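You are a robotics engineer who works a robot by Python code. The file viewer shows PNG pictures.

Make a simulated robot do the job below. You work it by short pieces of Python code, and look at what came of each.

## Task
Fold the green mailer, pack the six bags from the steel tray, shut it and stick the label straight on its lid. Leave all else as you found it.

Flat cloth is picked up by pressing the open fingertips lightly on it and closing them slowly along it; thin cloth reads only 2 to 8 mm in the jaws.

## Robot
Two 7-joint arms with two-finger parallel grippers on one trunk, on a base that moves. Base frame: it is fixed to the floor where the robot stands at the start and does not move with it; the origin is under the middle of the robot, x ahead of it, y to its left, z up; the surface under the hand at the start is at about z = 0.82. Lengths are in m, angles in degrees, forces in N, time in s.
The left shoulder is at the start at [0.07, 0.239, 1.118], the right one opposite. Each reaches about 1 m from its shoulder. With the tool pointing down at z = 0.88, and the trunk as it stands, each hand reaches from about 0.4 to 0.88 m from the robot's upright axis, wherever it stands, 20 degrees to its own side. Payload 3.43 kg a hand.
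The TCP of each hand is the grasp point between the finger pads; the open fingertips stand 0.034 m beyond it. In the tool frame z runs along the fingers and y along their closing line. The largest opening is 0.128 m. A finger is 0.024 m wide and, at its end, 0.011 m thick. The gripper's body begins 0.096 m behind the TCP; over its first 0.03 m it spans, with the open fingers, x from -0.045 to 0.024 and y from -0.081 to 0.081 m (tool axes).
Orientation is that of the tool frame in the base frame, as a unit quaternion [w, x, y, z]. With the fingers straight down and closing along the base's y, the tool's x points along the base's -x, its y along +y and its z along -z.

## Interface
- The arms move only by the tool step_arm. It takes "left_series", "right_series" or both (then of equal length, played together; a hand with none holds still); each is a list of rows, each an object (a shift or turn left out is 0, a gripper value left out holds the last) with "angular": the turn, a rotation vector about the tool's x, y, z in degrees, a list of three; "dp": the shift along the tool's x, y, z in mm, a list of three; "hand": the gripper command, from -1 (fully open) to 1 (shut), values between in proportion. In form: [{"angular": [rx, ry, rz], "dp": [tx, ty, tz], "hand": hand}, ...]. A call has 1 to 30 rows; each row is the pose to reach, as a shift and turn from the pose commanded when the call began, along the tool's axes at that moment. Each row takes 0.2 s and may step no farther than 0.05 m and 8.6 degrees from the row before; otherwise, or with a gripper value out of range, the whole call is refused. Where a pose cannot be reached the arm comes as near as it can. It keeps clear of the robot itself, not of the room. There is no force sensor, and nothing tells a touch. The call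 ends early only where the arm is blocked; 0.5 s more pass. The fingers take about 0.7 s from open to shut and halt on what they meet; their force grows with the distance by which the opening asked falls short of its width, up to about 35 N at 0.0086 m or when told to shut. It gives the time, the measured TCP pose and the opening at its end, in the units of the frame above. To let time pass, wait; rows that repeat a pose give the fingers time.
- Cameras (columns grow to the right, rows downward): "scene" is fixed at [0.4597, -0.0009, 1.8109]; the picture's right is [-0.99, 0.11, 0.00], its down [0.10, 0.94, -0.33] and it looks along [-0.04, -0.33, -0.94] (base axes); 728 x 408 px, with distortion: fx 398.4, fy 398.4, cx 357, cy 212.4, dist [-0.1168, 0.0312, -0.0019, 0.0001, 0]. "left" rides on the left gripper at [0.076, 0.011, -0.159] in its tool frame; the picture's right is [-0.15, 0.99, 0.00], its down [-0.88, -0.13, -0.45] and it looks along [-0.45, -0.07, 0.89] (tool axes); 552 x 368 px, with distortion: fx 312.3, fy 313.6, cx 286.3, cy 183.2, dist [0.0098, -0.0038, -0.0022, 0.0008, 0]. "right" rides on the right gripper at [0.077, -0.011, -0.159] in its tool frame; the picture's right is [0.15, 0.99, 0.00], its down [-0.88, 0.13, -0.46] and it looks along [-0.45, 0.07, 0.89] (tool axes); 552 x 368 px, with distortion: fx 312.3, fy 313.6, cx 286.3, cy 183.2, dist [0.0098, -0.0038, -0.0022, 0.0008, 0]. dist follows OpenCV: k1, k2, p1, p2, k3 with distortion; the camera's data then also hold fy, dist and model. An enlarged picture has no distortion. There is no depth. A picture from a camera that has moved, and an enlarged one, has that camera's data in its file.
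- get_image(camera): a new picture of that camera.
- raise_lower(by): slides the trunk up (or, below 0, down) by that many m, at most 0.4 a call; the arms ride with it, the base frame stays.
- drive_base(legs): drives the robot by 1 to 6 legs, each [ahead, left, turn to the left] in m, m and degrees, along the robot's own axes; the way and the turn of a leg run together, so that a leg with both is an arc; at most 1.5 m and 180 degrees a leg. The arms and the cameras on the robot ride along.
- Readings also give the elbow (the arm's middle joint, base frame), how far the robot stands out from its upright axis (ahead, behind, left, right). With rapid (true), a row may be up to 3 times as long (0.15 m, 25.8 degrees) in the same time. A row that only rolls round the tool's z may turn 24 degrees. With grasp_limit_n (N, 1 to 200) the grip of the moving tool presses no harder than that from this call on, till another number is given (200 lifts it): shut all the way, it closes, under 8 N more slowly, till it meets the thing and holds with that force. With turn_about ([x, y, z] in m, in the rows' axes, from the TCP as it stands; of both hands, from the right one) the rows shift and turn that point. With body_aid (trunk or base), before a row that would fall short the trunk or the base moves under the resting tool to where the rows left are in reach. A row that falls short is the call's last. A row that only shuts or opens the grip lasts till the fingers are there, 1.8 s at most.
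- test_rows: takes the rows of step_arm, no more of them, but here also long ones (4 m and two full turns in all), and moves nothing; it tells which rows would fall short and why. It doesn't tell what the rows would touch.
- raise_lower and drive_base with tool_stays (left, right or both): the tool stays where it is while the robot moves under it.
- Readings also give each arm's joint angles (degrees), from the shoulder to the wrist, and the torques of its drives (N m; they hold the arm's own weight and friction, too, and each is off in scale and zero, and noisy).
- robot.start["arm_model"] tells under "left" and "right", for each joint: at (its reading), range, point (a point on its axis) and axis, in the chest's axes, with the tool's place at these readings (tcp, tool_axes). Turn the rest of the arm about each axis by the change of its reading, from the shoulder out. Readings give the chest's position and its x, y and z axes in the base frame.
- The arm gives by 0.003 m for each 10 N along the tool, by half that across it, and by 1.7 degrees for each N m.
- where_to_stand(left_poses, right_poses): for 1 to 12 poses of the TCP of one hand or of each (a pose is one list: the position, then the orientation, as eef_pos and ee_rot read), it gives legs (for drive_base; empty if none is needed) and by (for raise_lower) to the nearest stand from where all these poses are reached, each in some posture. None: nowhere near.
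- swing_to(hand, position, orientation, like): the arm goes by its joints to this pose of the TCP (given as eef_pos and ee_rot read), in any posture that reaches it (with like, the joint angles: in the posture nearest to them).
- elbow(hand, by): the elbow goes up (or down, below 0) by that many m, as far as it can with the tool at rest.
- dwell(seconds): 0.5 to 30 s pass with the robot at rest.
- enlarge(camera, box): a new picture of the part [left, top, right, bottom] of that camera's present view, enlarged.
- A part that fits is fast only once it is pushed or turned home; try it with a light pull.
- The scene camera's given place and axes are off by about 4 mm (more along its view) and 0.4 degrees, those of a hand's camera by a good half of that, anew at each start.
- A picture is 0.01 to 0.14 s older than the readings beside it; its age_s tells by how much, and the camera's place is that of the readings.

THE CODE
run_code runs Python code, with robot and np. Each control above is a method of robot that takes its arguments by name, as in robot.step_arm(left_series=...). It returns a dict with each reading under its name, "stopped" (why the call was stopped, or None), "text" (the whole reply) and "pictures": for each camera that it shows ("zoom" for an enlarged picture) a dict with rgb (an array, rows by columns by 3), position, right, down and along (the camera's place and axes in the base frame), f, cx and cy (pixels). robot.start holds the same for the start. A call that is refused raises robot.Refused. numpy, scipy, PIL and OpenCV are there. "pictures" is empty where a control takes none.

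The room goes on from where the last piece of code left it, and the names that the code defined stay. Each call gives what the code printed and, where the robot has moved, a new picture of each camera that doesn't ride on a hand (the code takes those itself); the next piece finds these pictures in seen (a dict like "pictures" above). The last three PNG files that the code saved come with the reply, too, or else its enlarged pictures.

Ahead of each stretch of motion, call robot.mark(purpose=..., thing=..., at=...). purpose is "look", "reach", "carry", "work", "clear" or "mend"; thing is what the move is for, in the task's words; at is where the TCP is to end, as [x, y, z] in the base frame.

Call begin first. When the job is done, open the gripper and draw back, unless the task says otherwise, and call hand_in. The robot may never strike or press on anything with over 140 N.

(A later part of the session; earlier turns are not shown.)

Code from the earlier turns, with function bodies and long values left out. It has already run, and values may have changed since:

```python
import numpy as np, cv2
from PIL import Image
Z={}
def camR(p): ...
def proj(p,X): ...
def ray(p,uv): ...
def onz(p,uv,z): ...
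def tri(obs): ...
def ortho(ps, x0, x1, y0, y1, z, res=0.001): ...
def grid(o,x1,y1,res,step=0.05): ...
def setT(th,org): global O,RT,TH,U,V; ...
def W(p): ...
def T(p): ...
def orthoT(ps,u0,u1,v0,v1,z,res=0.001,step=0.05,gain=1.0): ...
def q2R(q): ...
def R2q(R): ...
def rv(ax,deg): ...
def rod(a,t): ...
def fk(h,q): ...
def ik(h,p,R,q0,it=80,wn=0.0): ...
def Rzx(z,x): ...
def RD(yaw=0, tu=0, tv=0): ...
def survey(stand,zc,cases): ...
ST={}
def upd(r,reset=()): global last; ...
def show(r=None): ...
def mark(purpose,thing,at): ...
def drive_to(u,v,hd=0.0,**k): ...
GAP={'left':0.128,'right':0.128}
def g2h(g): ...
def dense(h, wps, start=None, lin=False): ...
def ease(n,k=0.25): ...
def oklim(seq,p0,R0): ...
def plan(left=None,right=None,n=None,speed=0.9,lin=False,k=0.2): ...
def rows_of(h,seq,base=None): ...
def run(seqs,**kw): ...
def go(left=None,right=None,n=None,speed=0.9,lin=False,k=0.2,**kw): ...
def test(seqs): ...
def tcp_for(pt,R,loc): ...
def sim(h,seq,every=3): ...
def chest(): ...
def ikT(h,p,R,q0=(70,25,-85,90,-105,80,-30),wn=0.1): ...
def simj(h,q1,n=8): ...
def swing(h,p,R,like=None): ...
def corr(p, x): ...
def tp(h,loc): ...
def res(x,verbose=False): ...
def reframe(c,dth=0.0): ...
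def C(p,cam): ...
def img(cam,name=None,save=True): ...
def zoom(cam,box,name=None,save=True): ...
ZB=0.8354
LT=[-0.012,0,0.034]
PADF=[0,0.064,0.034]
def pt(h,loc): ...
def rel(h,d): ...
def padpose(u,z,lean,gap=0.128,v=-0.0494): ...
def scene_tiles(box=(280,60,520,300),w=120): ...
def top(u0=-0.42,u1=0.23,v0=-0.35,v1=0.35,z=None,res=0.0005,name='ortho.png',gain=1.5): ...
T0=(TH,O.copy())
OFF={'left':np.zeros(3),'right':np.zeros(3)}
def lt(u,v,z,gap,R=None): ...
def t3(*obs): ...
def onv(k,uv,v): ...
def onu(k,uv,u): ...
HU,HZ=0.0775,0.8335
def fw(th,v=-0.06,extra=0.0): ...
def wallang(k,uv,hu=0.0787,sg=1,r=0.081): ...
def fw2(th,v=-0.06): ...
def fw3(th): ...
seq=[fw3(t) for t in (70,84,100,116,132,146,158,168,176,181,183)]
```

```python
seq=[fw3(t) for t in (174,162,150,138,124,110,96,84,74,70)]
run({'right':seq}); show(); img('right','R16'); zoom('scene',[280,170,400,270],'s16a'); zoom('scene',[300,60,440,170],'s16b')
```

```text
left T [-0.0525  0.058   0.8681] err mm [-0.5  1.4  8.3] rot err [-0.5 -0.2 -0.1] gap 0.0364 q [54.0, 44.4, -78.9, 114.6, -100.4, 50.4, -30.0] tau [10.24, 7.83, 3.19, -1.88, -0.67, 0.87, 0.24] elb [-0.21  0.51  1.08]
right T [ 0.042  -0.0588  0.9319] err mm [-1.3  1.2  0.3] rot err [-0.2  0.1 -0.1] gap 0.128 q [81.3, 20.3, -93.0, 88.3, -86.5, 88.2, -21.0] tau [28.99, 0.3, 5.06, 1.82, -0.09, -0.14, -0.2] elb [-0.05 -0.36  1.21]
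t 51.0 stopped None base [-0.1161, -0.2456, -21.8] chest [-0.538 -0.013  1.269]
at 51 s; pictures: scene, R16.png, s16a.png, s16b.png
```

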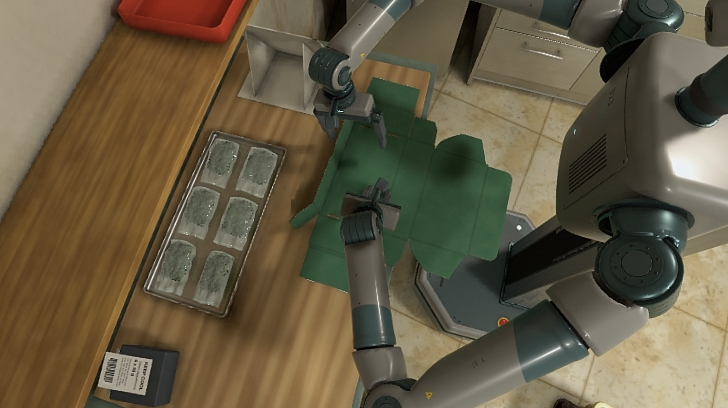

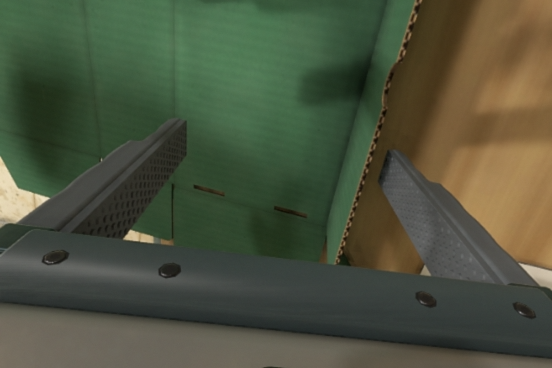

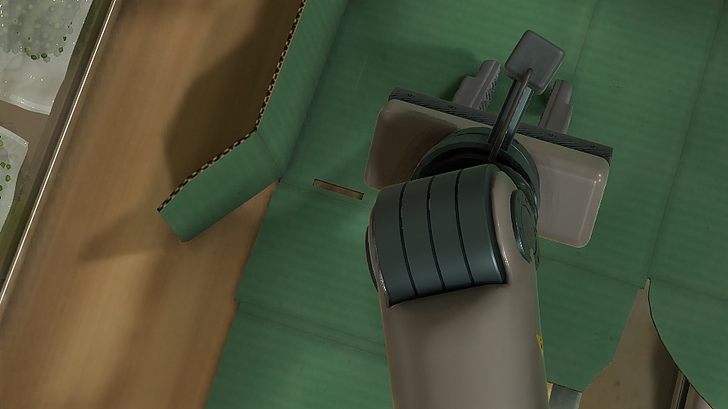

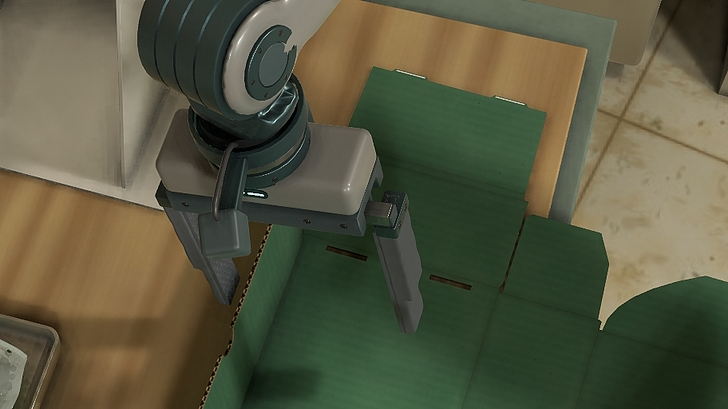

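```python
print(wallang('R16',(365,180)),wallang('R16',(412,30)))
def oz(k,uv,z=None): return T(onz(Z[k],[uv],ZB if z is None else z)[0])
print('slots',oz('R16',(274,208)),oz('R16',(306,215)),oz('R16',(193,187)),oz('R16',(224,194)))
print('slots s',oz('s16b',(327,247)),oz('s16b',(367,257)),oz('s16b',(430,277)),oz('s16b',(471,288)),oz('s16a',(314,181)),oz('s16a',(363,197)))
print('ear L',oz('s16a',(257,128),ZB+0.079),oz('s16a',(159,210),ZB+0.072))
```

```text
84.34832596688881 83.57867646110252
slots [ 0.0218 -0.1418  0.8354] [ 0.0531 -0.1407  0.8354] [-0.0619 -0.1408  0.8354] [-0.0292 -0.14    0.8354]
slots s [ 0.0534 -0.1423  0.8354] [ 0.0213 -0.1427  0.8354] [-0.0299 -0.1397  0.8354] [-0.0625 -0.1395  0.8354] [0.0589 0.1354 0.8354] [0.0259 0.1367 0.8354]
ear L [0.088  0.1381 0.9144] [0.1278 0.2008 0.9074]
at 51 s; pictures: none, as the robot has not moved
```

```python
reframe([-0.002,-0.0024],-0.97); OFF['right']=np.zeros(3)
def earF(al,side=-1,gap=0.05,h=0.045,r=0.048,uh=0.082,off=0.0):
    # front ear, tool vertical, closing along u; the finger nearer the robot pushes
    a=np.radians(al); d=np.array([-np.sin(a),side*np.cos(a)]); n=np.array([np.cos(a),side*np.sin(a)])
    c=np.array([uh,side*0.142])+r*d+n*(0.0085*abs(np.cos(a))+0.013*abs(np.sin(a))+0.001+off)
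    R=RD(90*side,0,0)
    return (np.array([c[0]+0.0085+gap/2,c[1],ZB+h+0.034]),R,gap)
for a in (-35,0,45,90,120,140): print(a,earF(a)[0])
e0=earF(-33,off=0.008)
mark('reach','front right ear of the green mailer',e0[0])
sq=plan(right=[(ST['right'][0]+[0.006,-0.01,0.045],None,None),(e0[0]+[-0.04,0.045,0.06],e0[1],0.08),(e0[0]+[0,0,0.045],e0[1],0.05),e0],speed=0.7)
s2=[earF(a) for a in (-28,-14,0,16,32,48,64,80,95,110,122)]
for g,v,u in ((0.044,-0.119,0.0635),(0.034,-0.111,0.0675),(0.022,-0.105,0.073),(0.013,-0.102,0.077),(0.009,-0.102,0.079),(0.009,-0.102,0.079)): s2.append((np.array([u,v,ZB+0.079]),e0[1],g))
test({'right':sq['right']+s2})
run(sq); mark('work','front right ear of the green mailer',s2[-1][0]); run({'right':s2[:11]}); show(); img('right','R17')
```

```text
-35 [ 0.1557 -0.1725  0.9144]
0 [ 0.125  -0.19    0.9144]
45 [ 0.093  -0.1874  0.9144]
90 [ 0.0675 -0.156   0.9144]
120 [ 0.0657 -0.1323  0.9144]
140 [ 0.0725 -0.1154  0.9144]
25 rows: every row is in reach
left T [-0.0516  0.0595  0.8681] err mm [-0.6  1.3  8.3] rot err [-0.5 -0.2 -0.1] gap 0.0364 q [54.0, 44.4, -78.8, 114.6, -100.3, 50.5, -30.0] tau [10.19, 7.99, 2.54, -2.26, -0.53, 0.85, 0.17] elb [-0.22  0.51  1.08]
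right T [ 0.0666 -0.1299  0.916 ] err mm [0.5 0.7 1.6] rot err [-0.1  0.1  0.1] gap 0.0504 q [81.3, 30.9, -95.5, 99.2, -99.3, 81.4, -18.7] tau [26.63, 0.56, 5.88, 2.18, -0.19, -0.53, -0.17] elb [-0.08 -0.43  1.21]
t 55.8 stopped None base [-0.1161, -0.2456, -21.8] chest [-0.536 -0.019  1.269]
at 56 s; pictures: scene, R17.png
```

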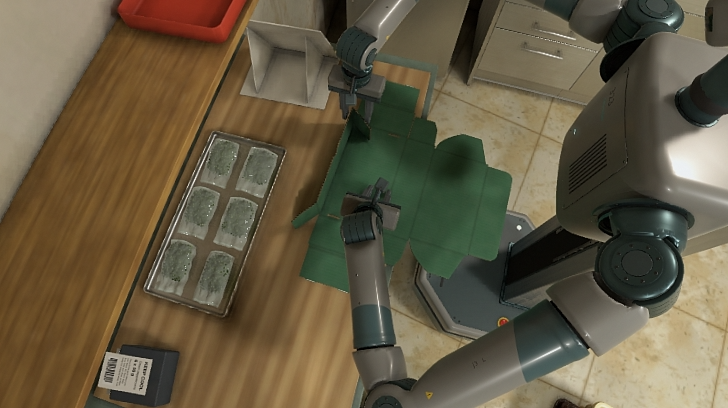

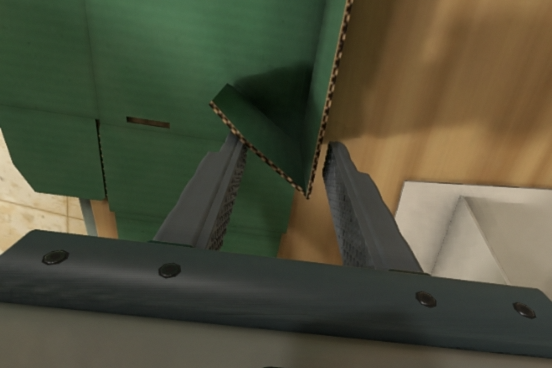

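```python
run({'right':s2[11:]+[s2[-1]]},grasp_limit_n=15); show(); img('right','R18')
mark('clear','front right ear of the green mailer',[0.06,-0.15,ZB+0.135])
R_=e0[1]
run({'right':[(np.array([0.074,-0.104,ZB+0.081]),R_,0.02),(np.array([0.066,-0.112,ZB+0.086]),R_,0.04),(np.array([0.063,-0.126,ZB+0.093]),R_,0.052),(np.array([0.063,-0.143,ZB+0.102]),R_,0.055),(np.array([0.063,-0.158,ZB+0.114]),R_,0.055),(np.array([0.06,-0.168,ZB+0.13]),R_,0.055)]})
show(); img('right','R19')
```

```text
left T [-0.0516  0.0595  0.8681] err mm [-0.6  1.3  8.3] rot err [-0.5 -0.1  0. ] gap 0.0364 q [54.0, 44.4, -78.8, 114.6, -100.3, 50.4, -30.0] tau [11.0, 8.25, 2.05, -1.9, -0.57, 0.83, 0.32] elb [-0.22  0.51  1.08]
right T [ 0.0787 -0.1017  0.9141] err mm [-0.3  0.3 -0.3] rot err [-0.   0.2  0.2] gap 0.0148 q [81.1, 26.8, -95.0, 94.7, -98.8, 81.7, -19.2] tau [28.15, 0.45, 5.11, 1.91, -0.07, -0.34, -0.2] elb [-0.06 -0.41  1.2 ]
t 57.9 stopped None base [-0.116, -0.2456, -21.8] chest [-0.536 -0.019  1.269]
left T [-0.0516  0.0595  0.8681] err mm [-0.6  1.2  8.3] rot err [-0.5 -0.1  0. ] gap 0.0364 q [54.0, 44.4, -78.8, 114.6, -100.3, 50.5, -30.0] tau [10.61, 7.4, 2.89, -2.27, -0.67, 0.64, 0.29] elb [-0.22  0.51  1.08]
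right T [ 0.0605 -0.1683  0.9665] err mm [ 0.5 -0.3  1.1] rot err [-0.1 -0.2 -0.1] gap 0.0553 q [84.9, 36.4, -93.0, 103.8, -95.7, 85.0, -20.1] tau [27.09, 1.56, 5.84, 1.58, -0.15, -0.17, -0.22] elb [-0.09 -0.47  1.24]
t 59.8 stopped None base [-0.116, -0.2456, -21.8] chest [-0.536 -0.019  1.269]
at 60 s; pictures: scene, R18.png, R19.png
```

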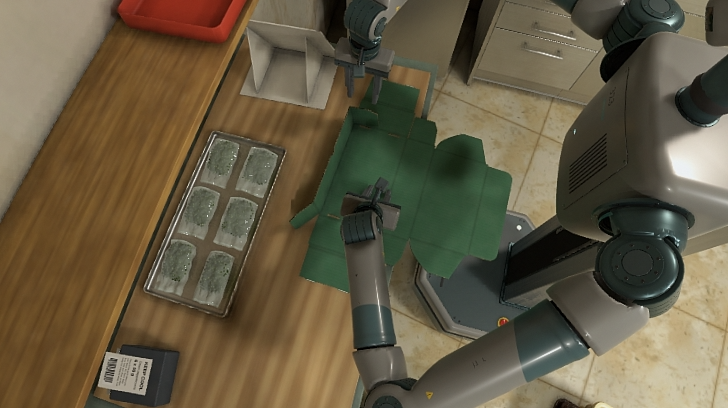

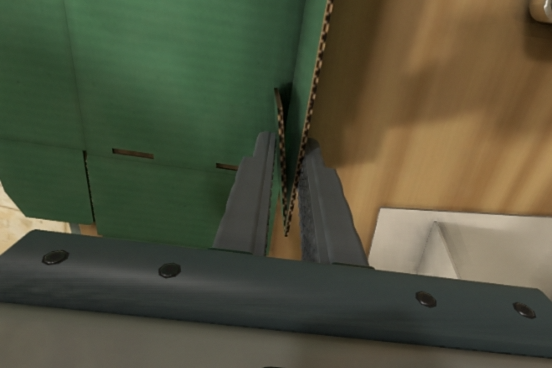

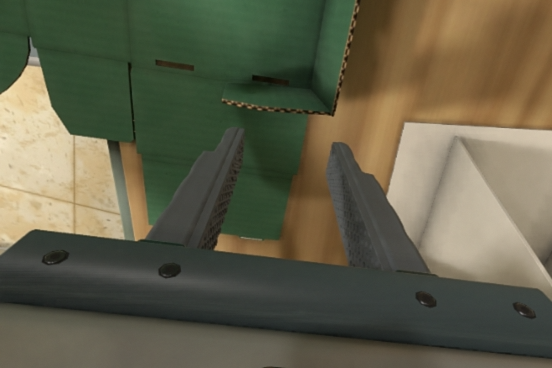

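```python
a=oz('R19',(333,112),ZB+0.080); b=oz('R19',(222,101),ZB+0.077); c=oz('R19',(255,108),ZB+0.083); print(a,b,c,np.degrees(np.arctan2(a[0]-c[0],a[1]-c[1])))
print(wallang('R19',(356,10)), oz('R19',(252,77)),oz('R19',(156,63)),oz('R19',(194,67)))
a=oz('R18',(287,235),ZB+0.080); b=oz('R18',(279,120),ZB+0.078); print(a,b,np.degrees(np.arctan2(a[0]-b[0],a[1]-b[1])))
ts=top(u0=-0.42,u1=0.2)
```

```text
[ 0.0886 -0.1414  0.9154] [ 0.0144 -0.1456  0.9124] [ 0.037  -0.1455  0.9184] 85.47971658554337
82.5239410337626 [ 0.0264 -0.1403  0.8354] [-0.0565 -0.141   0.8354] [-0.0241 -0.1395  0.8354]
[ 0.086  -0.1419  0.9154] [ 0.0711 -0.0721  0.9134] 167.9641062862744
at 60 s; pictures: ortho.png
```

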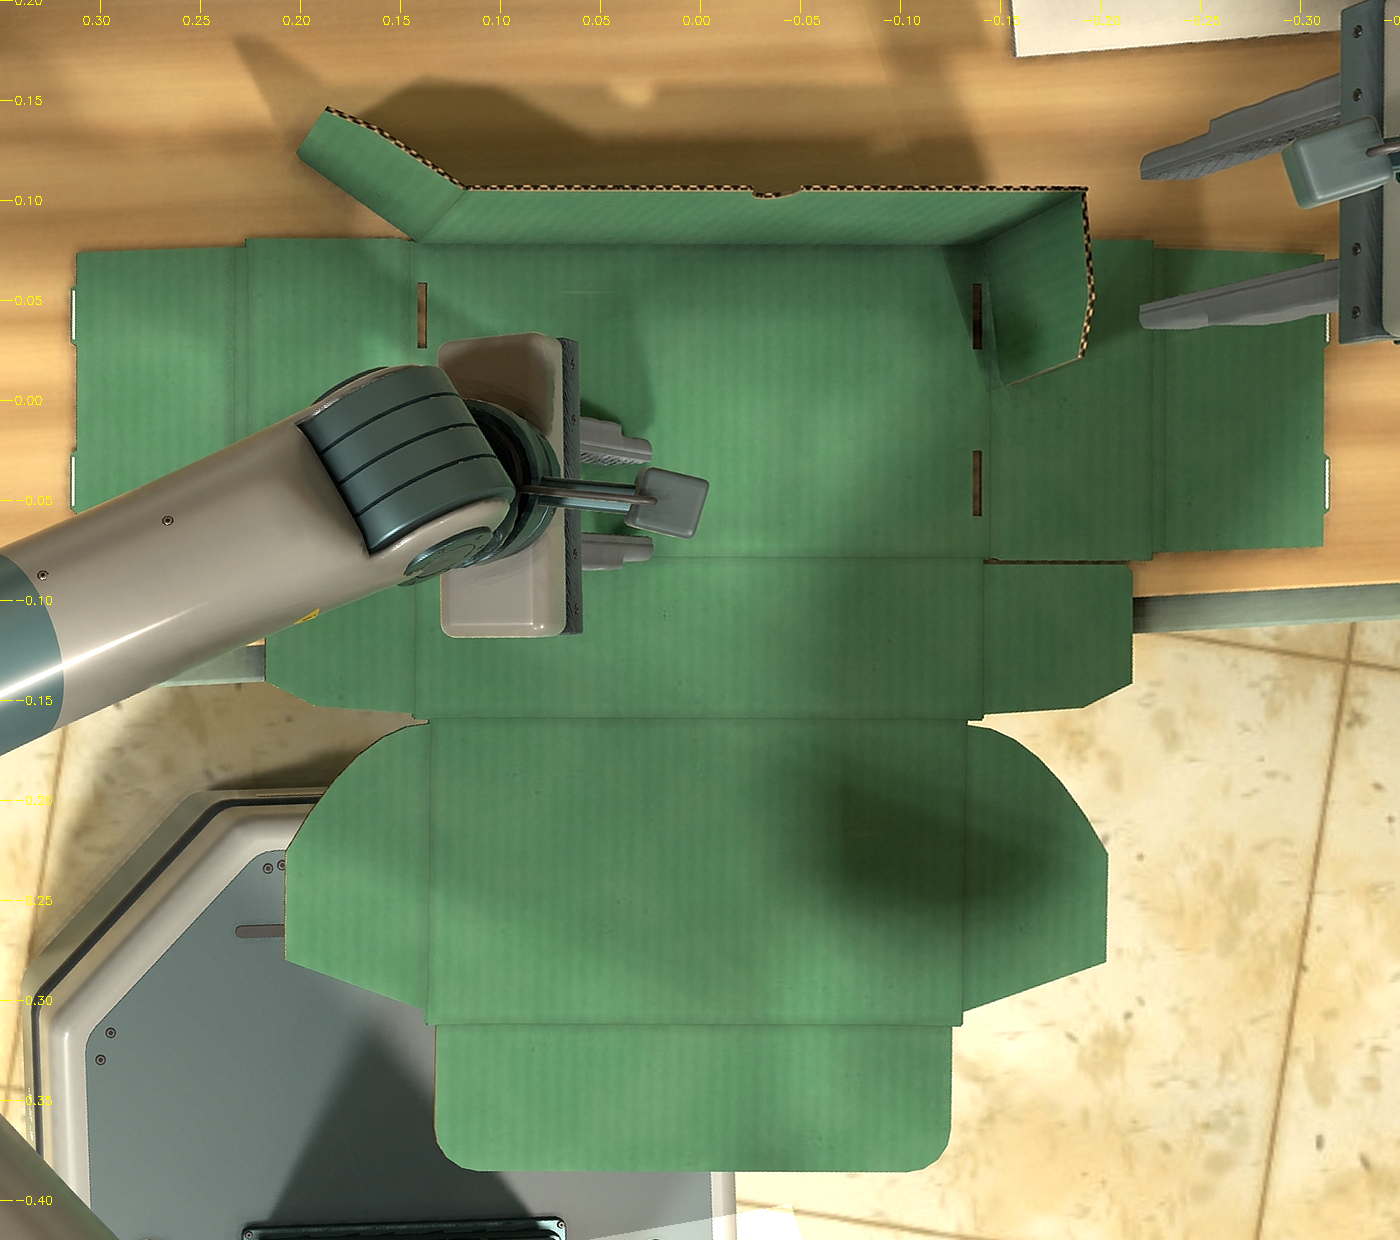

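```python
ZM=ZB-0.0012
def Hh(ax,pt_,deg):
    M=np.eye(4); R=rv(ax,deg) if deg else np.eye(3); M[:3,:3]=R; M[:3,3]=np.array(pt_)-R@np.array(pt_); return M
def panels(s):
    g=lambda k:s.get(k,0.0); B=s.get('B',np.eye(4)); out={}
    def add(n,M,poly): P=np.c_[np.array(poly),np.full(len(poly),ZM),np.ones(len(poly))]; out[n]=(P@(B@M).T)[:,:3]
    add('base',np.eye(4),[(.0787,.146),(.0787,-.146),(-.0787,-.146),(-.0787,.146)])
    Mf=Hh([0,-1,0],[.0787,0,ZM],g('f')); Mb=Hh([0,1,0],[-.0787,0,ZM],g('b'))
    add('f',Mf,[(.0787,.142),(.1595,.142),(.1595,-.142),(.0787,-.142)]); add('b',Mb,[(-.0787,.142),(-.1595,.142),(-.1595,-.142),(-.0787,-.142)])
    Ml=Mb@Hh([0,1,0],[-.1595,0,ZM],g('lid')); add('lid',Ml,[(-.1595,.135),(-.3130,.135),(-.3130,-.135),(-.1595,-.135)])
    add('tuck',Ml@Hh([0,1,0],[-.313,0,ZM],g('tuck')),[(-.313,.129),(-.368,.129),(-.382,.122),(-.3865,.108),(-.3865,-.108),(-.382,-.122),(-.368,-.129),(-.313,-.129)])
    for n,sg in (('L',1),('R',-1)):
        ax=[sg,0,0]
        for w,M,k in (('f',Mf,1),('b',Mb,-1)):
            add('e'+w+n,M@Hh(ax,[0,sg*.142,ZM],g('e'+w+n)),[(k*a,sg*b) for a,b in [(.082,.142),(.082,.2135),(.085,.2165),(.1415,.2165),(.154,.192),(.1575,.142)]])
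        add('d'+n,Ml@Hh(ax,[0,sg*.135,ZM],g('d'+n)),[(a,sg*b) for a,b in [(-.162,.135),(-.165,.15),(-.175,.166),(-.19,.182),(-.207,.196),(-.226,.2055),(-.28,.2055),(-.305,.135)]])
        Mo=Hh(ax,[0,sg*.146,ZM],g('o'+n)); add('o'+n,Mo,[(.0805,sg*.146),(.0805,sg*.2265),(-.0805,sg*.2265),(-.0805,sg*.146)])
        Ms=Mo@Hh(ax,[0,sg*.2265,ZM],g('i'+n)/2); Mi=Ms@Hh(ax,[0,sg*.2325,ZM],g('i'+n)/2)
        add('i'+n,Mi,[(.0765,sg*.2325),(.0735,sg*.3115),(-.0735,sg*.3115),(-.0765,sg*.2325)])
    return out
def dpoly(P,poly):
    a=poly[0]; n=np.cross(poly[1]-a,poly[-1]-a); n/=np.linalg.norm(n); d=(P-a)@n; Q=P-d[:,None]*n
    e=np.roll(poly,-1,0)-poly; w=Q[:,None]-poly[None]; cr=np.cross(e[None],w)@n; ins=(cr>=0).all(1)|(cr<=0).all(1)
    t=np.clip((w*e).sum(2)/(e*e).sum(1),0,1); de=np.linalg.norm(w-t[...,None]*e,axis=2).min(1)
    return np.hypot(d,np.where(ins,0,de))
def boxpts(x0,x1,y0,y1,z0,z1,s=0.006):
    f=lambda a,b:np.linspace(a,b,max(2,int(abs(b-a)/s)+1)); G=np.stack(np.meshgrid(f(x0,x1),f(y0,y1),f(z0,z1),indexing='ij'),-1); m=np.zeros(G.shape[:3],bool)
    m[[0,-1]]=True;m[:,[0,-1]]=True;m[:,:,[0,-1]]=True; return G[m]
def handpts(h,gap):
    parts={}; sg=1 if h=='left' else -1
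    for n,k in (('f+',1),('f-',-1)):
        parts[n]=np.vstack([boxpts(-.012,.012,k*gap/2,k*(gap/2+.010),.034,.004,0.004),boxpts(-.014,.014,k*gap/2,k*(gap/2+.016),.004,-.05),boxpts(-.016,.016,k*gap/2,k*(gap/2+.021),-.05,-.096)])
    parts['body']=boxpts(-.045,.024,-.081,.081,-.096,-.16)
    parts['cam']=np.vstack([boxpts(.064,.104,sg*.011-.018,sg*.011+.018,-.15,-.195),boxpts(.03,.08,-.008,.008,-.17,-.195)])
    return parts
def armsph(h,p,R,q):
    c,Rc=chest(); q,ep,er,P=ik(h,Rc.T@(p-c),Rc.T@R,q,it=30); P=P@Rc.T+c
    S=[(p-R[:,2]*z,0.045) for z in (0.17,0.2)]+[(P[5],0.072)]+[(P[3]+(P[5]-P[3])*t,0.055) for t in np.linspace(0,0.85,8)]+[(P[1]+(P[3]-P[1])*t,0.065) for t in np.linspace(0.2,1,8)]
    return q,ep,er,S
def T0of(P):
    th,o=T0; Rz=rv([0,0,1],np.degrees(th)); return (W(P)-o)@Rz
def dtable(P):
    Q=T0of(np.atleast_2d(P)); du=np.maximum(-0.139-Q[:,0],0); dv=np.maximum(-0.41-Q[:,1],0); dz=Q[:,2]-0.833
    return np.where((du==0)&(dv==0),dz,np.sqrt(du**2+dv**2+np.maximum(dz,0)**2))
def clear(h,pose,s,q=None,lim=0.012):
    p,R,g=pose; pn=panels(s); out=[]
    for n,L in handpts(h,g).items():
        P=p+L@R.T
        for k,poly in pn.items():
            d=dpoly(P,poly).min()
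            if d<lim: out.append(f'{n}/{k}:{d*1000:.0f}')
        d=dtable(P).min()
        if d<lim: out.append(f'{n}/table:{d*1000:.0f}')
    if q is not None:
        q,ep,er,S=armsph(h,p,R,q); Cn=np.array([a for a,b in S]); rr=np.array([b for a,b in S])
        if ep>0.002 or er>1: out.append(f'IK{ep*1000:.0f}mm/{er:.0f}deg')
        for k,poly in pn.items():
            d=dpoly(Cn,poly)-rr
            if d.min()<lim+0.01: out.append(f'arm{d.argmin()}/{k}:{d.min()*1000:.0f}')
        d=dtable(Cn)-rr
        if d.min()<lim+0.01: out.append(f'arm{d.argmin()}/table:{d.min()*1000:.0f}')
    return q,out
def check(h,seq,states,q=None,lim=0.012,every=1):
    q=np.array(last[h+'_joint angles']) if q is None else q
    for i,ps in enumerate(seq):
        s=states[i] if isinstance(states,list) else states
        if i%every and i!=len(seq)-1: q=armsph(h,ps[0],ps[1],q)[0]; continue
        q,o=clear(h,ps,s,q,lim); print(h[0],i,np.round(ps[0],3),np.round(q).astype(int),' '.join(o))
    return q
def overlay(p,s,name,scale=2):
    o=cv2.resize(p['rgb'],None,fx=scale,fy=scale,interpolation=cv2.INTER_CUBIC)
    for k,poly in panels(s).items():
        if ((W(poly)-p['position'])@p['along']).min()<0.02: continue
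        uv=(proj(p,W(poly))+0.5)*scale-0.5; cv2.polylines(o,[np.round(uv*8).astype(np.int32)],True,(255,0,255),1,cv2.LINE_AA,3)
    Image.fromarray(o).save(name)
BS=dict(f=83,efR=85,efL=-30)
def touch(h,R,gap,pt_,n,parts=('f+','f-')):
    # TCP such that the hand's farthest point along -n lies on the plane through pt_, with the tip's centre over pt_
    L=np.vstack([handpts(h,gap)[k] for k in parts]); L=L[L[:,2]>0.02]; c=np.array([0,0 if len(parts)==2 else (gap/2+0.005)*(1 if parts[0]=='f+' else -1),0.034])
    n=np.array(n,float); dep=(((L-c)@R.T)@(-n)).max(); return np.array(pt_)+n*dep-R@c
def rodpose(th,r=0.066,v=-0.075,off=0.0):
    t=np.radians(th); n=np.array([-np.sin(t),0,-np.cos(t)]); w=np.array([-np.cos(t),0,np.sin(t)])
    lam=np.interp(th,[0,45,90,120,150],[114,98,76,58,42]); psi=np.interp(th,[0,45,90,120,150],[-30,-38,-42,-38,-25]); ro=np.interp(th,[0,45,90,120,150],[0,0,0,0,0])
    R=rv([0,0,1],psi)@RD(-90,0,-lam)@rv([0,0,1],ro)
    return (touch('right',R,0.0,np.array([-0.0787,v,ZM])+w*r+n*(0.0012+off),n),R,0.0)
ths=[0,10,20,30,45,60,75,90,105,120,135,146]
rp0=rodpose(0,off=0.012)
sqR=plan(right=[([0.0,-0.27,0.98],RD(-90,0,-25),0.03),([-0.17,-0.32,0.92],rv([0,0,1],-15)@RD(-90,0,-65),0.0),([-0.235,-0.28,0.80],rv([0,0,1],-26)@RD(-90,0,-102),0),([-0.20,-0.17,0.785],rp0[1],0),rp0])['right']
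q=check('right',sqR,BS,every=2)
q=check('right',[rodpose(t) for t in ths],[dict(BS,b=t) for t in ths],q)
RL2=RD(90,0,64); hold2=lt(0.022,0.125,0.835,0.055,RL2)
q=check('left',[hold2]*5,[dict(BS,b=t) for t in (0,90,120,135,146)])
```

```text
r 0 [ 0.055 -0.181  0.969] [ 84  40 -92 105 -95  83 -23] 
r 2 [ 0.033 -0.23   0.977] [ 81  52 -88 110 -90  76 -31] 
r 4 [-0.006 -0.274  0.98 ] [ 75  65 -84 114 -81  65 -43] 
r 6 [-0.065 -0.298  0.968] [ 66  78 -83 121 -71  48 -54] 
r 8 [-0.13  -0.315  0.944] [ 53  88 -87 124 -47  32 -84] 
r 10 [-0.176 -0.32   0.915] [  44   90  -94  120   -3   31 -135] 
r 12 [-0.209 -0.312  0.866] [  33   82 -100  111   25   46 -171] 
r 14 [-0.231 -0.293  0.815] [  -6   68  -62   98   19   59 -171] 
r 16 [-0.229 -0.253  0.793] [  -8   56  -59   90   17   68 -172] 
r 18 [-0.198 -0.165  0.785] [  -5   42  -56   85   14   66 -172] 
r 20 [-0.169 -0.114  0.793] [  -2   38  -56   87   13   60 -172] body/table:9
r 21 [-0.16  -0.102  0.796] [  -1   37  -57   87   13   58 -172] f+/table:4 body/table:0
r 0 [-0.16  -0.102  0.808] [  -2   38  -56   90   14   56 -172] f+/b:1 f+/lid:9 f+/table:4 f-/b:1 f-/lid:3 body/table:0
r 1 [-0.163 -0.102  0.821] [  -6   39  -52   96   12   49 -172] f+/b:1 f+/lid:9 f+/table:5 f-/b:3 f-/lid:5 body/table:9
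r 2 [-0.164 -0.102  0.834] [  -9   40  -47  102   12   41 -172] f+/b:1 f+/lid:9 f+/table:6 f-/b:4 f-/lid:7
r 3 [-0.162 -0.102  0.847] [ -12   41  -44  108   11   33 -172] f+/b:1 f+/lid:9 f+/table:11 f-/b:5 f-/lid:8
r 4 [-0.156 -0.102  0.866] [ -16   41  -39  116   11   21 -172] f+/b:1 f+/lid:9 f-/b:7 f-/lid:9
r 5 [-0.145 -0.101  0.884] [ -16   42  -36  124   13    7 -172] f+/b:1 f+/lid:8 f-/b:8 f-/lid:9
r 6 [-0.13  -0.101  0.899] [ -14   42  -34  131   15   -9 -171] f+/b:1 f+/lid:6 f-/b:9 f-/lid:9
r 7 [-0.111 -0.1    0.908] [ -10   42  -33  135   16  -24 -169] f+/b:1 f+/lid:3 f-/b:9 f-/lid:9
r 8 [-0.09  -0.099  0.913] [   1   44  -37  137   23  -38 -167] f+/b:1 f+/lid:2 f-/b:9 f-/lid:9
r 9 [-0.072 -0.098  0.914] [  11   45  -41  137   31  -50 -166] f+/b:1 f+/lid:5 f-/b:8
r 10 [-0.053 -0.097  0.91 ] [  23   46  -47  133   44  -56 -172] f+/b:1 f+/lid:8 f-/b:7
r 11 [-0.041 -0.096  0.905] [  37   48  -59  129   51  -56 -172] f+/b:1 f+/lid:9 f-/b:6
l 0 [0.022 0.15  0.861] [ 43  46 -64  87 -55  54 -85] f+/base:1 f+/oL:10 f+/table:2 f-/base:1 f-/oL:10 f-/table:2
l 1 [0.022 0.15  0.861] [ 43  46 -64  87 -55  54 -85] f+/base:1 f+/oL:10 f+/table:2 f-/base:1 f-/oL:10 f-/table:2
l 2 [0.022 0.15  0.861] [ 43  46 -64  87 -55  54 -85] f+/base:1 f+/oL:10 f+/table:2 f-/base:1 f-/oL:10 f-/table:2
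l 3 [0.022 0.15  0.861] [ 43  46 -64  87 -55  54 -85] f+/base:1 f+/ebL:1 f+/oL:10 f+/table:2 f-/base:1 f-/oL:10 f-/table:2
l 4 [0.022 0.15  0.861] [ 43  46 -64  87 -55  54 -85] f+/base:1 f+/b:1 f+/lid:10 f+/ebL:0 f+/dL:5 f+/oL:10 f+/table:2 f-/base:1 f-/dL:12 f-/oL:10 f-/table:2
at 60 s; pictures: none, as the robot has not moved
```

```python
def Rfam(psi,lam,ro,side=-1): return rv([0,0,1],psi)@RD(90*side,0,lam*side)@rv([0,0,1],ro)
def rodpose(th,r=0.064,v=-0.085,off=0.0):
    t=np.radians(th); n=np.array([-np.sin(t),0,-np.cos(t)]); w=np.array([-np.cos(t),0,np.sin(t)]); K=[0,45,90,120,150]
    R=Rfam(np.interp(th,K,[-28,-27,-24,-20,-12]),np.interp(th,K,[105,88,68,54,42]),np.interp(th,K,[90,125,160,172,178]))
    return (touch('right',R,0.128,np.array([-0.0787,v,ZM])+w*r+n*(0.0012+off),n,parts=('f-',)),R,0.128)
rp0=rodpose(0,off=0.012); print(rp0[0])
sqR=plan(right=[([0.0,-0.27,0.97],Rfam(0,22,25),0.08),([-0.17,-0.33,0.89],Rfam(-14,60,62),0.128),([-0.235,-0.29,0.76],Rfam(-24,95,86),None),([-0.215,-0.19,0.722],rp0[1],None),rp0])['right']
q=check('right',sqR,BS,every=2)
sw=[rodpose(t) for t in ths]
q=check('right',sw,[dict(BS,b=t) for t in ths],q)
test({'right':sqR[::2]+sw})
```

```text
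[-0.1497 -0.0982  0.7407]
r 0 [ 0.056 -0.177  0.966] [ 84  39 -92 104 -95  84 -21] 
r 2 [ 0.042 -0.209  0.969] [ 83  46 -90 107 -92  80 -19] 
r 4 [ 0.018 -0.252  0.97 ] [ 79  56 -87 111 -88  73 -16] 
r 6 [-0.013 -0.279  0.969] [ 75  65 -85 114 -82  65 -14] 
r 8 [-0.053 -0.299  0.958] [ 69  74 -85 117 -74  56 -14] 
r 10 [-0.098 -0.316  0.939] [ 61  82 -86 120 -64  44 -20] 
r 12 [-0.14  -0.327  0.914] [ 52  87 -89 120 -45  33 -35] f+/table:10
r 14 [-0.173 -0.33   0.887] [ 43  88 -93 119 -15  28 -62] f+/table:11
r 16 [-0.201 -0.325  0.849] [ 34  83 -96 111  13  39 -87] 
r 18 [-0.225 -0.311  0.802] [ 25  74 -98 100  26  54 -97] 
r 20 [-0.235 -0.291  0.761] [ 18  63 -98  88  33  69 -97] 
r 22 [-0.223 -0.218  0.726] [ 16  50 -96  79  36  73 -98] 
r 24 [-0.194 -0.148  0.724] [ 17  43 -95  79  38  69 -99] 
r 26 [-0.16  -0.109  0.735] [ 20  40 -93  80  40  64 -99] f+/table:-163
r 27 [-0.15  -0.098  0.741] [ 21  40 -93  81  41  62 -99] f+/table:-170 f-/table:2 cam/table:4
r 0 [-0.15  -0.098  0.753] [  21   41  -93   84   41   61 -100] f+/table:-158 f-/b:1 f-/lid:3 f-/ebR:10 f-/dR:9 f-/table:2 cam/table:4
r 1 [-0.16  -0.098  0.765] [ 22  45 -94  91  44  55 -96] f+/table:6 f-/b:1 f-/lid:4 f-/ebR:10 f-/dR:10 f-/table:3
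r 2 [-0.169 -0.099  0.78 ] [ 23  48 -95  98  48  49 -93] f-/b:1 f-/lid:5 f-/ebR:10 f-/dR:11 f-/table:9
r 3 [-0.176 -0.099  0.795] [ 24  51 -96 105  52  43 -90] f-/b:1 f-/lid:5 f-/ebR:11 f-/dR:11
r 4 [-0.181 -0.099  0.819] [ 25  55 -95 114  61  34 -86] f-/b:1 f-/lid:6 f-/ebR:11 f-/dR:12
r 5 [-0.18  -0.1    0.844] [ 25  59 -91 122  76  22 -88] f-/b:1 f-/lid:6 f-/ebR:12
r 6 [-0.174 -0.099  0.868] [  28   61  -88  130  112   15 -108] f-/b:1 f-/lid:7
r 7 [-0.162 -0.096  0.889] [  46   61 -103  135  143   21 -120] f-/b:1 f-/lid:7
r 8 [-0.147 -0.095  0.9  ] [  62   59 -114  137  163   24 -125] f-/b:1 f-/lid:9
r 9 [-0.13  -0.093  0.906] [  84   51 -134  137  164   27 -107] f-/b:1 f-/lid:11
r 10 [-0.115 -0.094  0.905] [  97   43 -145  135  164   24  -96] f-/b:1
r 11 [-0.104 -0.095  0.9  ] [  99   39 -147  132  164   20  -92] f-/b:1 IK4mm/2deg
26 rows: right hand would fall short: row 22, 23, 24, 25, 26 (row 22: joint 4, 7 at its end (1 is at the shoulder); short by 0.011 m and 137.0 degrees; another posture of the arm reaches the last pose; with body_aid the robot looks for a place from which the rows are in reach)
at 60 s; pictures: scene
```

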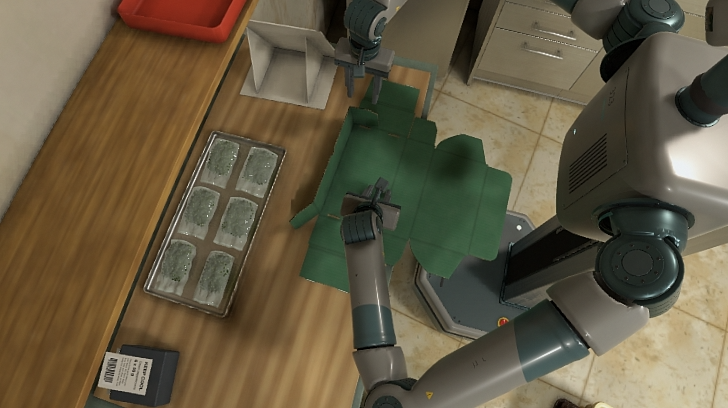

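```python
_chest=chest
def trial(stand,zc,seqs,states,h='right',q0=None,every=1):
    global chest
    chest=lambda:(np.array([stand[0],stand[1],zc]),np.eye(3))
    try:
        q=ikT(h,seqs[0][0],seqs[0][1],q0=q0 if q0 is not None else last[h+'_joint angles'],wn=0)[0]
        return check(h,seqs,states,q,lim=0.008,every=every)
    finally: chest=_chest
def dtable(P):
    Q=T0of(np.atleast_2d(P)); e=-0.135-0.0135*Q[:,1]; du=np.maximum(e-Q[:,0],0); dv=np.maximum(-0.41-Q[:,1],0); dz=Q[:,2]-np.where(Q[:,0]>e+0.018,0.833,0.821)
    return np.where((du==0)&(dv==0),dz,np.sqrt(du**2+dv**2+np.maximum(dz,0)**2))
def rodA(th,r=0.066,v=-0.095,off=0.0):
    t=np.radians(th); n=np.array([-np.sin(t),0,-np.cos(t)]); w=np.array([-np.cos(t),0,np.sin(t)]); K=[0,45,90,120,150]
    R=Rfam(np.interp(th,K,[-30,-28,-27,-24,-15]),np.interp(th,K,[112,92,66,52,40]),np.interp(th,K,[15,15,10,5,0]))
    return (touch('right',R,0.0,np.array([-0.0787,v,ZM])+w*r+n*(0.0012+off),n),R,0.0)
rp0=rodA(0,off=0.012)
sqR=plan(right=[([0.0,-0.27,0.97],Rfam(0,22,0),0.03),([-0.17,-0.33,0.90],Rfam(-10,62,5),0.0),([-0.235,-0.28,0.80],Rfam(-22,100,12),None),([-0.21,-0.18,0.785],rp0[1],None),rp0])['right']
for st,zc in (((-0.70,0.0),1.27),((-0.72,0.0),1.15)):
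    print(st,zc); trial(st,zc,sqR+[rodA(t) for t in ths],[BS]*len(sqR)+[dict(BS,b=t) for t in ths],every=2)
```

```text
(-0.7, 0.0) 1.27
r 0 [ 0.054 -0.183  0.967] [ 84  23 -91  62 -91  83 -52] 
r 2 [ 0.026 -0.239  0.97 ] [ 81  35 -86  70 -85  80 -57] 
r 4 [-0.021 -0.283  0.968] [ 75  48 -80  79 -75  73 -62] 
r 6 [-0.087 -0.311  0.947] [ 64  60 -74  88 -64  63 -68] 
r 8 [-0.149 -0.328  0.915] [ 49  68 -69  92 -47  54 -82] 
r 10 [-0.187 -0.328  0.883] [  33   68  -63   90  -27   51 -102] 
r 12 [-0.217 -0.314  0.841] [  19   63  -57   85  -11   56 -119] 
r 14 [-0.234 -0.289  0.806] [  12   54  -53   76   -1   64 -129] 
r 16 [-0.225 -0.226  0.788] [   9   43  -51   72    4   67 -134] 
r 18 [-0.192 -0.152  0.787] [  11   33  -50   69    5   64 -137] 
r 20 [-0.16  -0.122  0.795] [  15   30  -51   67    4   61 -136] 
r 22 [-0.162 -0.123  0.822] [  14   35  -51   78    4   51 -134] f+/b:2 f-/b:1 f-/lid:4
r 24 [-0.159 -0.124  0.85 ] [  16   43  -54   90    3   36 -129] f+/b:1 f-/b:3 f-/lid:6
r 26 [-0.141 -0.125  0.887] [  31   52  -67  103   -1   16 -117] f+/b:1 f+/lid:8 f-/b:7
r 28 [-0.106 -0.123  0.914] [  68   54 -104  108   -4    2 -100] f+/b:1 f+/lid:5
r 30 [-0.066 -0.119  0.918] [  94   42 -131  102    0    4  -94] f+/b:1 f+/lid:4
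r 32 [-0.037 -0.117  0.906] [ 101   29 -143   91   -1   15  -92] f+/b:1 f-/b:7
(-0.72, 0.0) 1.15
r 0 [ 0.054 -0.183  0.967] [ 93  21 -89  55 -86  93 -56] 
r 2 [ 0.026 -0.239  0.97 ] [ 91  33 -84  64 -81  90 -58] 
r 4 [-0.021 -0.283  0.968] [ 85  46 -77  75 -72  84 -59] 
r 6 [-0.087 -0.311  0.947] [ 75  59 -72  88 -62  73 -60] 
r 8 [-0.149 -0.328  0.915] [ 61  70 -68  96 -48  61 -69] 
r 10 [-0.187 -0.328  0.883] [ 46  75 -65  99 -28  52 -88] 
r 12 [-0.217 -0.314  0.841] [  30   73  -61   98   -7   50 -110] 
r 14 [-0.234 -0.289  0.806] [  18   66  -57   95    7   54 -126] 
r 16 [-0.225 -0.226  0.788] [  13   55  -53   94   14   53 -135] 
r 18 [-0.192 -0.152  0.787] [  15   44  -53   92   15   48 -139] 
r 20 [-0.16  -0.122  0.795] [  19   41  -54   90   14   45 -137] 
r 22 [-0.162 -0.123  0.822] [  20   45  -54   97   15   36 -135] f+/b:2 f-/b:1 f-/lid:4
r 24 [-0.159 -0.124  0.85 ] [  26   51  -58  106   14   24 -130] f+/b:1 f-/b:3 f-/lid:6
r 26 [-0.141 -0.125  0.887] [  50   59  -78  114   11    8 -116] f+/b:1 f+/lid:8 f-/b:7
r 28 [-0.106 -0.123  0.914] [  94   54 -119  114   13    2 -102] f+/b:1 f+/lid:5
r 30 [-0.066 -0.119  0.918] [ 114   38 -142  105   15   10  -96] f+/b:1 f+/lid:4
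r 32 [-0.037 -0.117  0.906] [ 115   28 -146   93   -2   23  -82] f+/b:1 f-/b:7
at 60 s; pictures: none, as the robot has not moved
```

```python
mark('reach','back wall of the green mailer',rp0[0])
keepL=ST['left']
r=drive_to(-0.70,-0.02,hd=2.0,tool_stays='left'); ST['left']=keepL; show()
sqR=plan(right=[([-0.17,-0.30,0.93],Rfam(-8,45,3),0.0),([-0.225,-0.31,0.83],Rfam(-20,90,10),0.0),([-0.225,-0.21,0.785],Rfam(-28,109,14),None),rp0])['right']
ths2=[0,8,16,25,35,46,58,70,82,94,106,118,128,138,146]
test({'right':sqR[::2]+[rodA(t) for t in ths2]})
check('right',sqR+[rodA(t) for t in ths2],[BS]*len(sqR)+[dict(BS,b=t) for t in ths2],lim=0.015,every=2);
```

```text
left T [-0.0521  0.0595  0.8682] err mm [-1.2  1.3  8.4] rot err [-0.5 -0.2  0.1] gap 0.036 q [59.9, 31.7, -73.7, 82.2, -83.6, 58.3, -53.6] tau [13.8, 5.7, 3.35, -2.17, -0.88, 0.2, 0.12] elb [-0.32  0.43  1.09]
right T [-0.1026 -0.1701  0.967 ] err mm [0. 0. 0.] rot err [0. 0. 0.] gap 0.0553 q [85.0, 36.5, -93.0, 103.9, -95.7, 85.1, -20.0] tau [26.04, 1.55, 5.73, 1.38, -0.23, -0.22, -0.24] elb [-0.25 -0.47  1.24]
t 63.7 stopped None base [-0.2713, -0.1809, -21.8] chest [-0.698 -0.02   1.269]
26 rows: every row is in reach
r 0 [-0.107 -0.181  0.966] [ 84  39 -92 105 -95  83 -22] 
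r 2 [-0.123 -0.222  0.962] [ 80  50 -89 109 -93  75 -27] 
r 4 [-0.144 -0.269  0.95 ] [ 73  62 -85 111 -84  62 -38] 
r 6 [-0.164 -0.297  0.935] [ 64  70 -82 109 -70  50 -55] 
r 8 [-0.184 -0.303  0.916] [ 52  74 -78 106 -49  40 -76] 
r 10 [-0.205 -0.307  0.886] [  35   73  -70  101  -22   39 -105] 
r 12 [-0.221 -0.31   0.851] [  20   68  -63   93   -3   47 -125] 
r 14 [-0.225 -0.3    0.817] [  13   59  -59   82    7   59 -134] 
r 16 [-0.225 -0.217  0.785] [   9   44  -56   75   12   64 -142] 
r 18 [-0.195 -0.155  0.788] [  12   36  -56   72   12   61 -143] 
r 20 [-0.16  -0.122  0.795] [  16   32  -56   70   12   59 -142] f+/table:12 f-/b:13 f-/lid:15
r 22 [-0.162 -0.123  0.819] [  15   37  -56   79   12   51 -142] f+/b:2 f+/lid:11 f+/table:14 f-/b:1 f-/lid:4
r 24 [-0.16  -0.124  0.843] [  16   43  -57   90   12   38 -139] f+/b:1 f+/lid:10 f+/ebR:13 f-/b:3 f-/lid:5
r 26 [-0.152 -0.125  0.87 ] [  22   49  -61   99   12   24 -134] f+/b:1 f+/lid:10 f+/ebR:11 f+/dR:14 f-/b:6 f-/lid:9
r 28 [-0.131 -0.124  0.898] [  40   55  -77  108    9    7 -124] f+/b:1 f+/lid:6 f+/ebR:12 f+/dR:9 f-/b:8 f-/lid:10
r 30 [-0.101 -0.122  0.916] [  71   54 -106  110   12   -2 -115] f+/b:1 f+/lid:4 f+/dR:13 f-/b:10 f-/lid:11
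r 32 [-0.068 -0.12   0.918] [  93   43 -130  105   18    0 -112] f+/b:1 f+/lid:3 f-/b:9 f-/lid:12
r 34 [-0.045 -0.118  0.911] [ 102   32 -144   97   20    9 -109] f+/b:1 f+/lid:9 f-/b:8
r 35 [-0.037 -0.117  0.906] [ 104   28 -147   94   14   13 -104] f+/b:1 f+/lid:9 f-/b:7
at 64 s; pictures: scene
```

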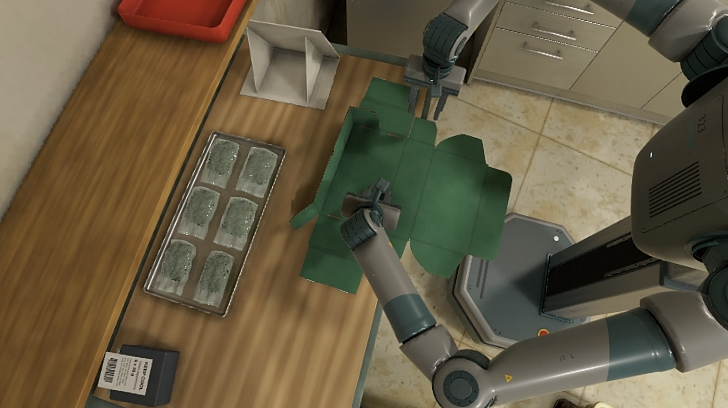

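```python
RL2=RD(90,0,64)
wl=[lt(-0.049,0.05,0.848,0.04),lt(-0.02,0.105,0.86,0.055,RD(90,0,55)),lt(0.02,0.125,0.848,0.055,RL2),lt(0.022,0.124,0.826,0.055,RL2)]
wr=[([-0.17,-0.30,0.93],Rfam(-8,45,3),0.0),([-0.225,-0.31,0.83],Rfam(-20,90,10),0.0),([-0.225,-0.21,0.785],Rfam(-28,109,14),None),rp0]
sq=plan(left=wl,right=wr,speed=0.8); test(sq); check('left',sq['left'],BS,every=3);
mark('reach','back wall of the green mailer',rp0[0])
run(sq,grasp_limit_n=200); show(); print(pt('left',LT)); img('right','R20'); img('left','L20')
```

```text
23 rows: every row is in reach
l 0 [-0.051  0.059  0.864] [ 60  31 -74  80 -84  59 -54] f+/base:1 f+/b:1 f+/table:-3 f-/base:1 f-/table:-3
l 3 [-0.049  0.063  0.882] [ 61  31 -73  81 -82  60 -55] 
l 6 [-0.043  0.079  0.886] [ 59  33 -70  79 -77  60 -61] 
l 9 [-0.034  0.102  0.888] [ 57  33 -67  74 -71  62 -69] 
l 12 [-0.022  0.124  0.889] [ 56  33 -63  69 -66  65 -77] 
l 15 [-0.001  0.14   0.886] [ 55  31 -60  58 -61  70 -86] 
l 18 [0.019 0.15  0.875] [ 56  26 -57  44 -57  75 -95] 
l 21 [0.022 0.15  0.856] [ 56  23 -57  38 -57  77 -99] f+/base:1 f+/oL:6 f+/table:-3 f-/base:1 f-/oL:6 f-/table:-3
l 22 [0.022 0.149 0.852] [  56   23  -57   37  -57   77 -100] f+/base:1 f+/oL:3 f+/table:-7 f-/base:1 f-/oL:3 f-/table:-7
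left T [0.0232 0.1522 0.8612] err mm [1.2 2.9 9.5] rot err [-0.7 -0.   0.2] gap 0.0548 q [55.3, 24.5, -56.2, 40.6, -56.7, 76.8, -98.4] tau [21.47, 7.3, 5.02, 1.13, 0.26, -0.22, 0.24] elb [-0.31  0.38  1.06]
right T [-0.1596 -0.1227  0.7959] err mm [ 0.8 -0.4  0.8] rot err [-0.   0.2  0.1] gap 0.0 q [14.7, 31.9, -54.9, 70.7, 10.5, 58.4, -141.6] tau [13.19, 9.19, 1.0, 7.25, 0.07, 0.68, -0.27] elb [-0.5  -0.46  0.91]
t 69.4 stopped None base [-0.2711, -0.181, -21.8] chest [-0.697 -0.02   1.27 ]
[0.0233 0.1266 0.8358]
at 69 s; pictures: scene, R20.png, L20.png
```

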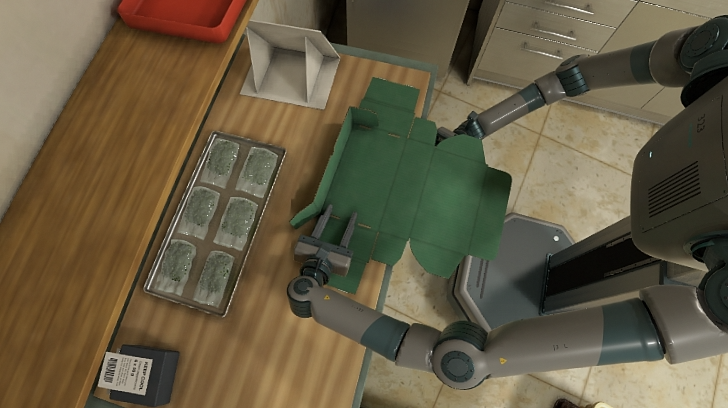

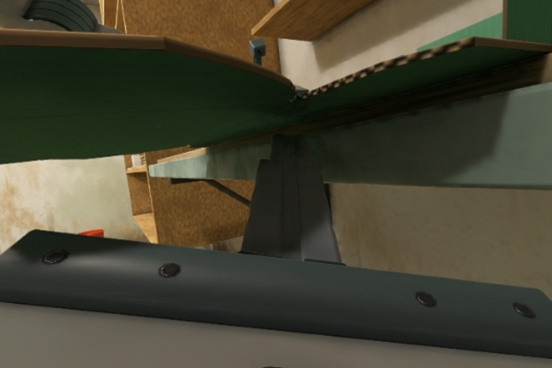

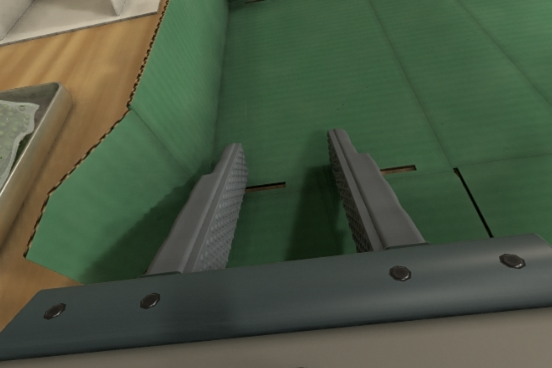

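```python
Lp=(ST['left'][0]+[0,0,-0.004],ST['left'][1],GAP['left'])
seq=[rodA(0,off=0.006)]+[rodA(t) for t in (1,6,12,19,27,35,43,50,56,62,68,74,80,85,88)]
mark('work','back wall of the green mailer',rodA(146)[0])
run({'right':seq,'left':[Lp]*len(seq)}); show(); img('right','R21'); img('left','L21')
```

```text
left T [0.0249 0.1555 0.8702] err mm [ 2.9  6.2 22.5] rot err [-2.1 -1.4  0.5] gap 0.0548 q [55.4, 24.6, -55.2, 40.2, -55.8, 77.1, -99.8] tau [7.51, 3.62, -2.68, -2.21, -3.6, -0.88, 0.66] elb [-0.3   0.39  1.06]
right T [-0.1121 -0.1259  0.9109] err mm [-2.9 -2.9 -2. ] rot err [ 0.6 -0.4  0.3] gap 0.0 q [62.0, 55.3, -97.3, 110.6, 8.2, -0.8, -115.2] tau [23.99, 2.23, 8.55, 6.27, 0.07, 0.88, 0.03] elb [-0.38 -0.58  1.14]
t 73.2 stopped None base [-0.2711, -0.1809, -21.8] chest [-0.701 -0.023  1.269]
at 73 s; pictures: scene, R21.png, L21.png
```

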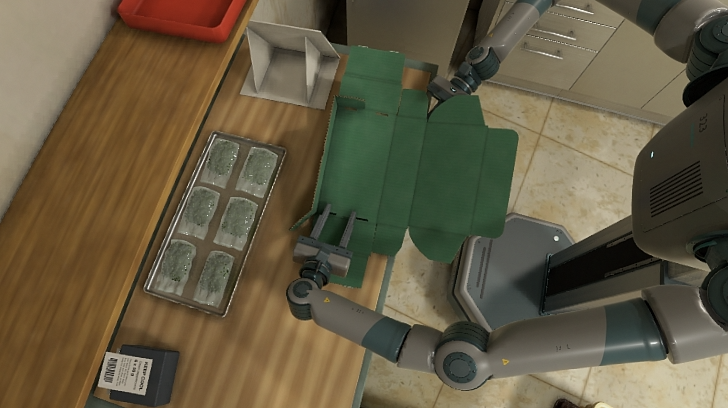

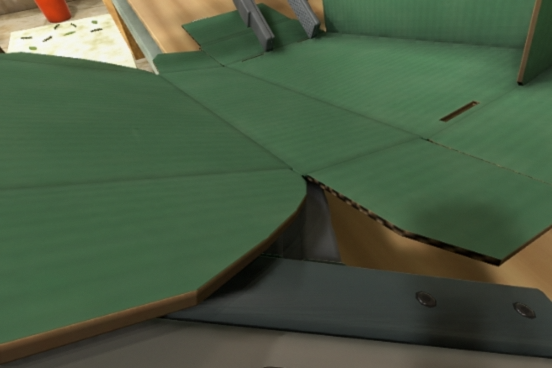

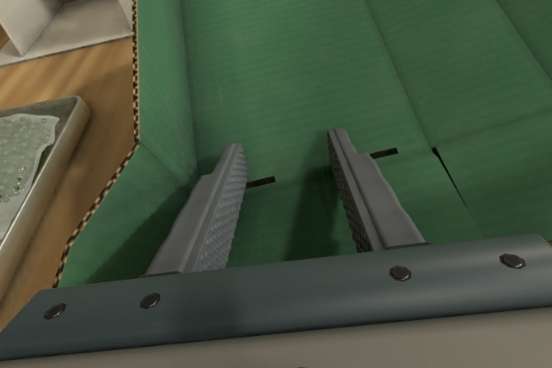

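```python
zoom('scene',[280,30,530,300],'s21'); zoom('scene',[300,30,450,140],'s21b')
```

```text
at 73 s; pictures: s21.png, s21b.png
```

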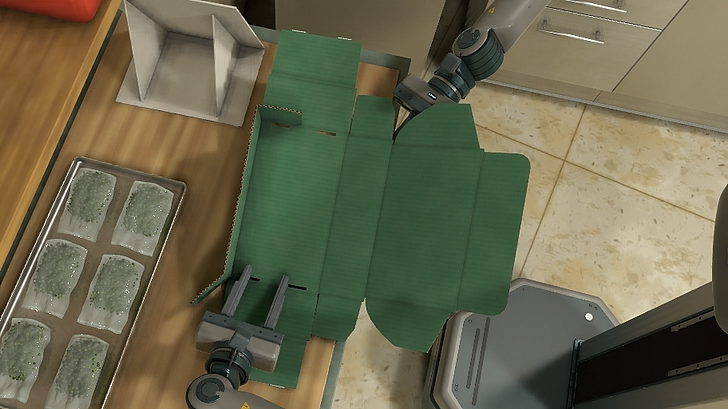

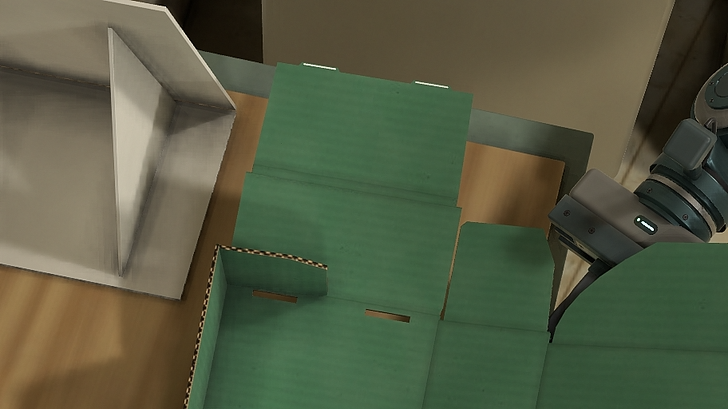

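```python
seq=[rodA(t) for t in (84,77,69,61,53,45,36,27,18,9,2)]+[rodA(0,off=0.006),rodA(0,off=0.011)]
Lp=(ST['left'][0]+[0,0,0.004],ST['left'][1],GAP['left'])
mark('mend','green mailer (lay it flat again)',seq[-1][0])
run({'right':seq,'left':[Lp]*len(seq)}); show(); ts=top(u0=-0.42,u1=0.22); img('left','L22')
```

```text
left T [0.0221 0.1502 0.8603] err mm [0.1 0.9 8.6] rot err [-0.6 -0.   0.4] gap 0.0548 q [55.2, 24.6, -56.2, 41.1, -56.8, 76.6, -98.1] tau [21.93, 6.5, 5.35, 1.22, 0.36, -0.07, 0.27] elb [-0.31  0.39  1.06]
right T [-0.1604 -0.12    0.7956] err mm [ 0.1  2.3 -0.5] rot err [ 0.2 -0.2  0.1] gap 0.0 q [13.6, 31.1, -52.3, 70.8, 7.8, 58.4, -140.1] tau [13.46, 8.74, 0.89, 7.55, 0.13, 0.67, -0.25] elb [-0.51 -0.45  0.9 ]
t 76.4 stopped None base [-0.2711, -0.1809, -21.8] chest [-0.697 -0.021  1.269]
at 76 s; pictures: scene, ortho.png, L22.png
```

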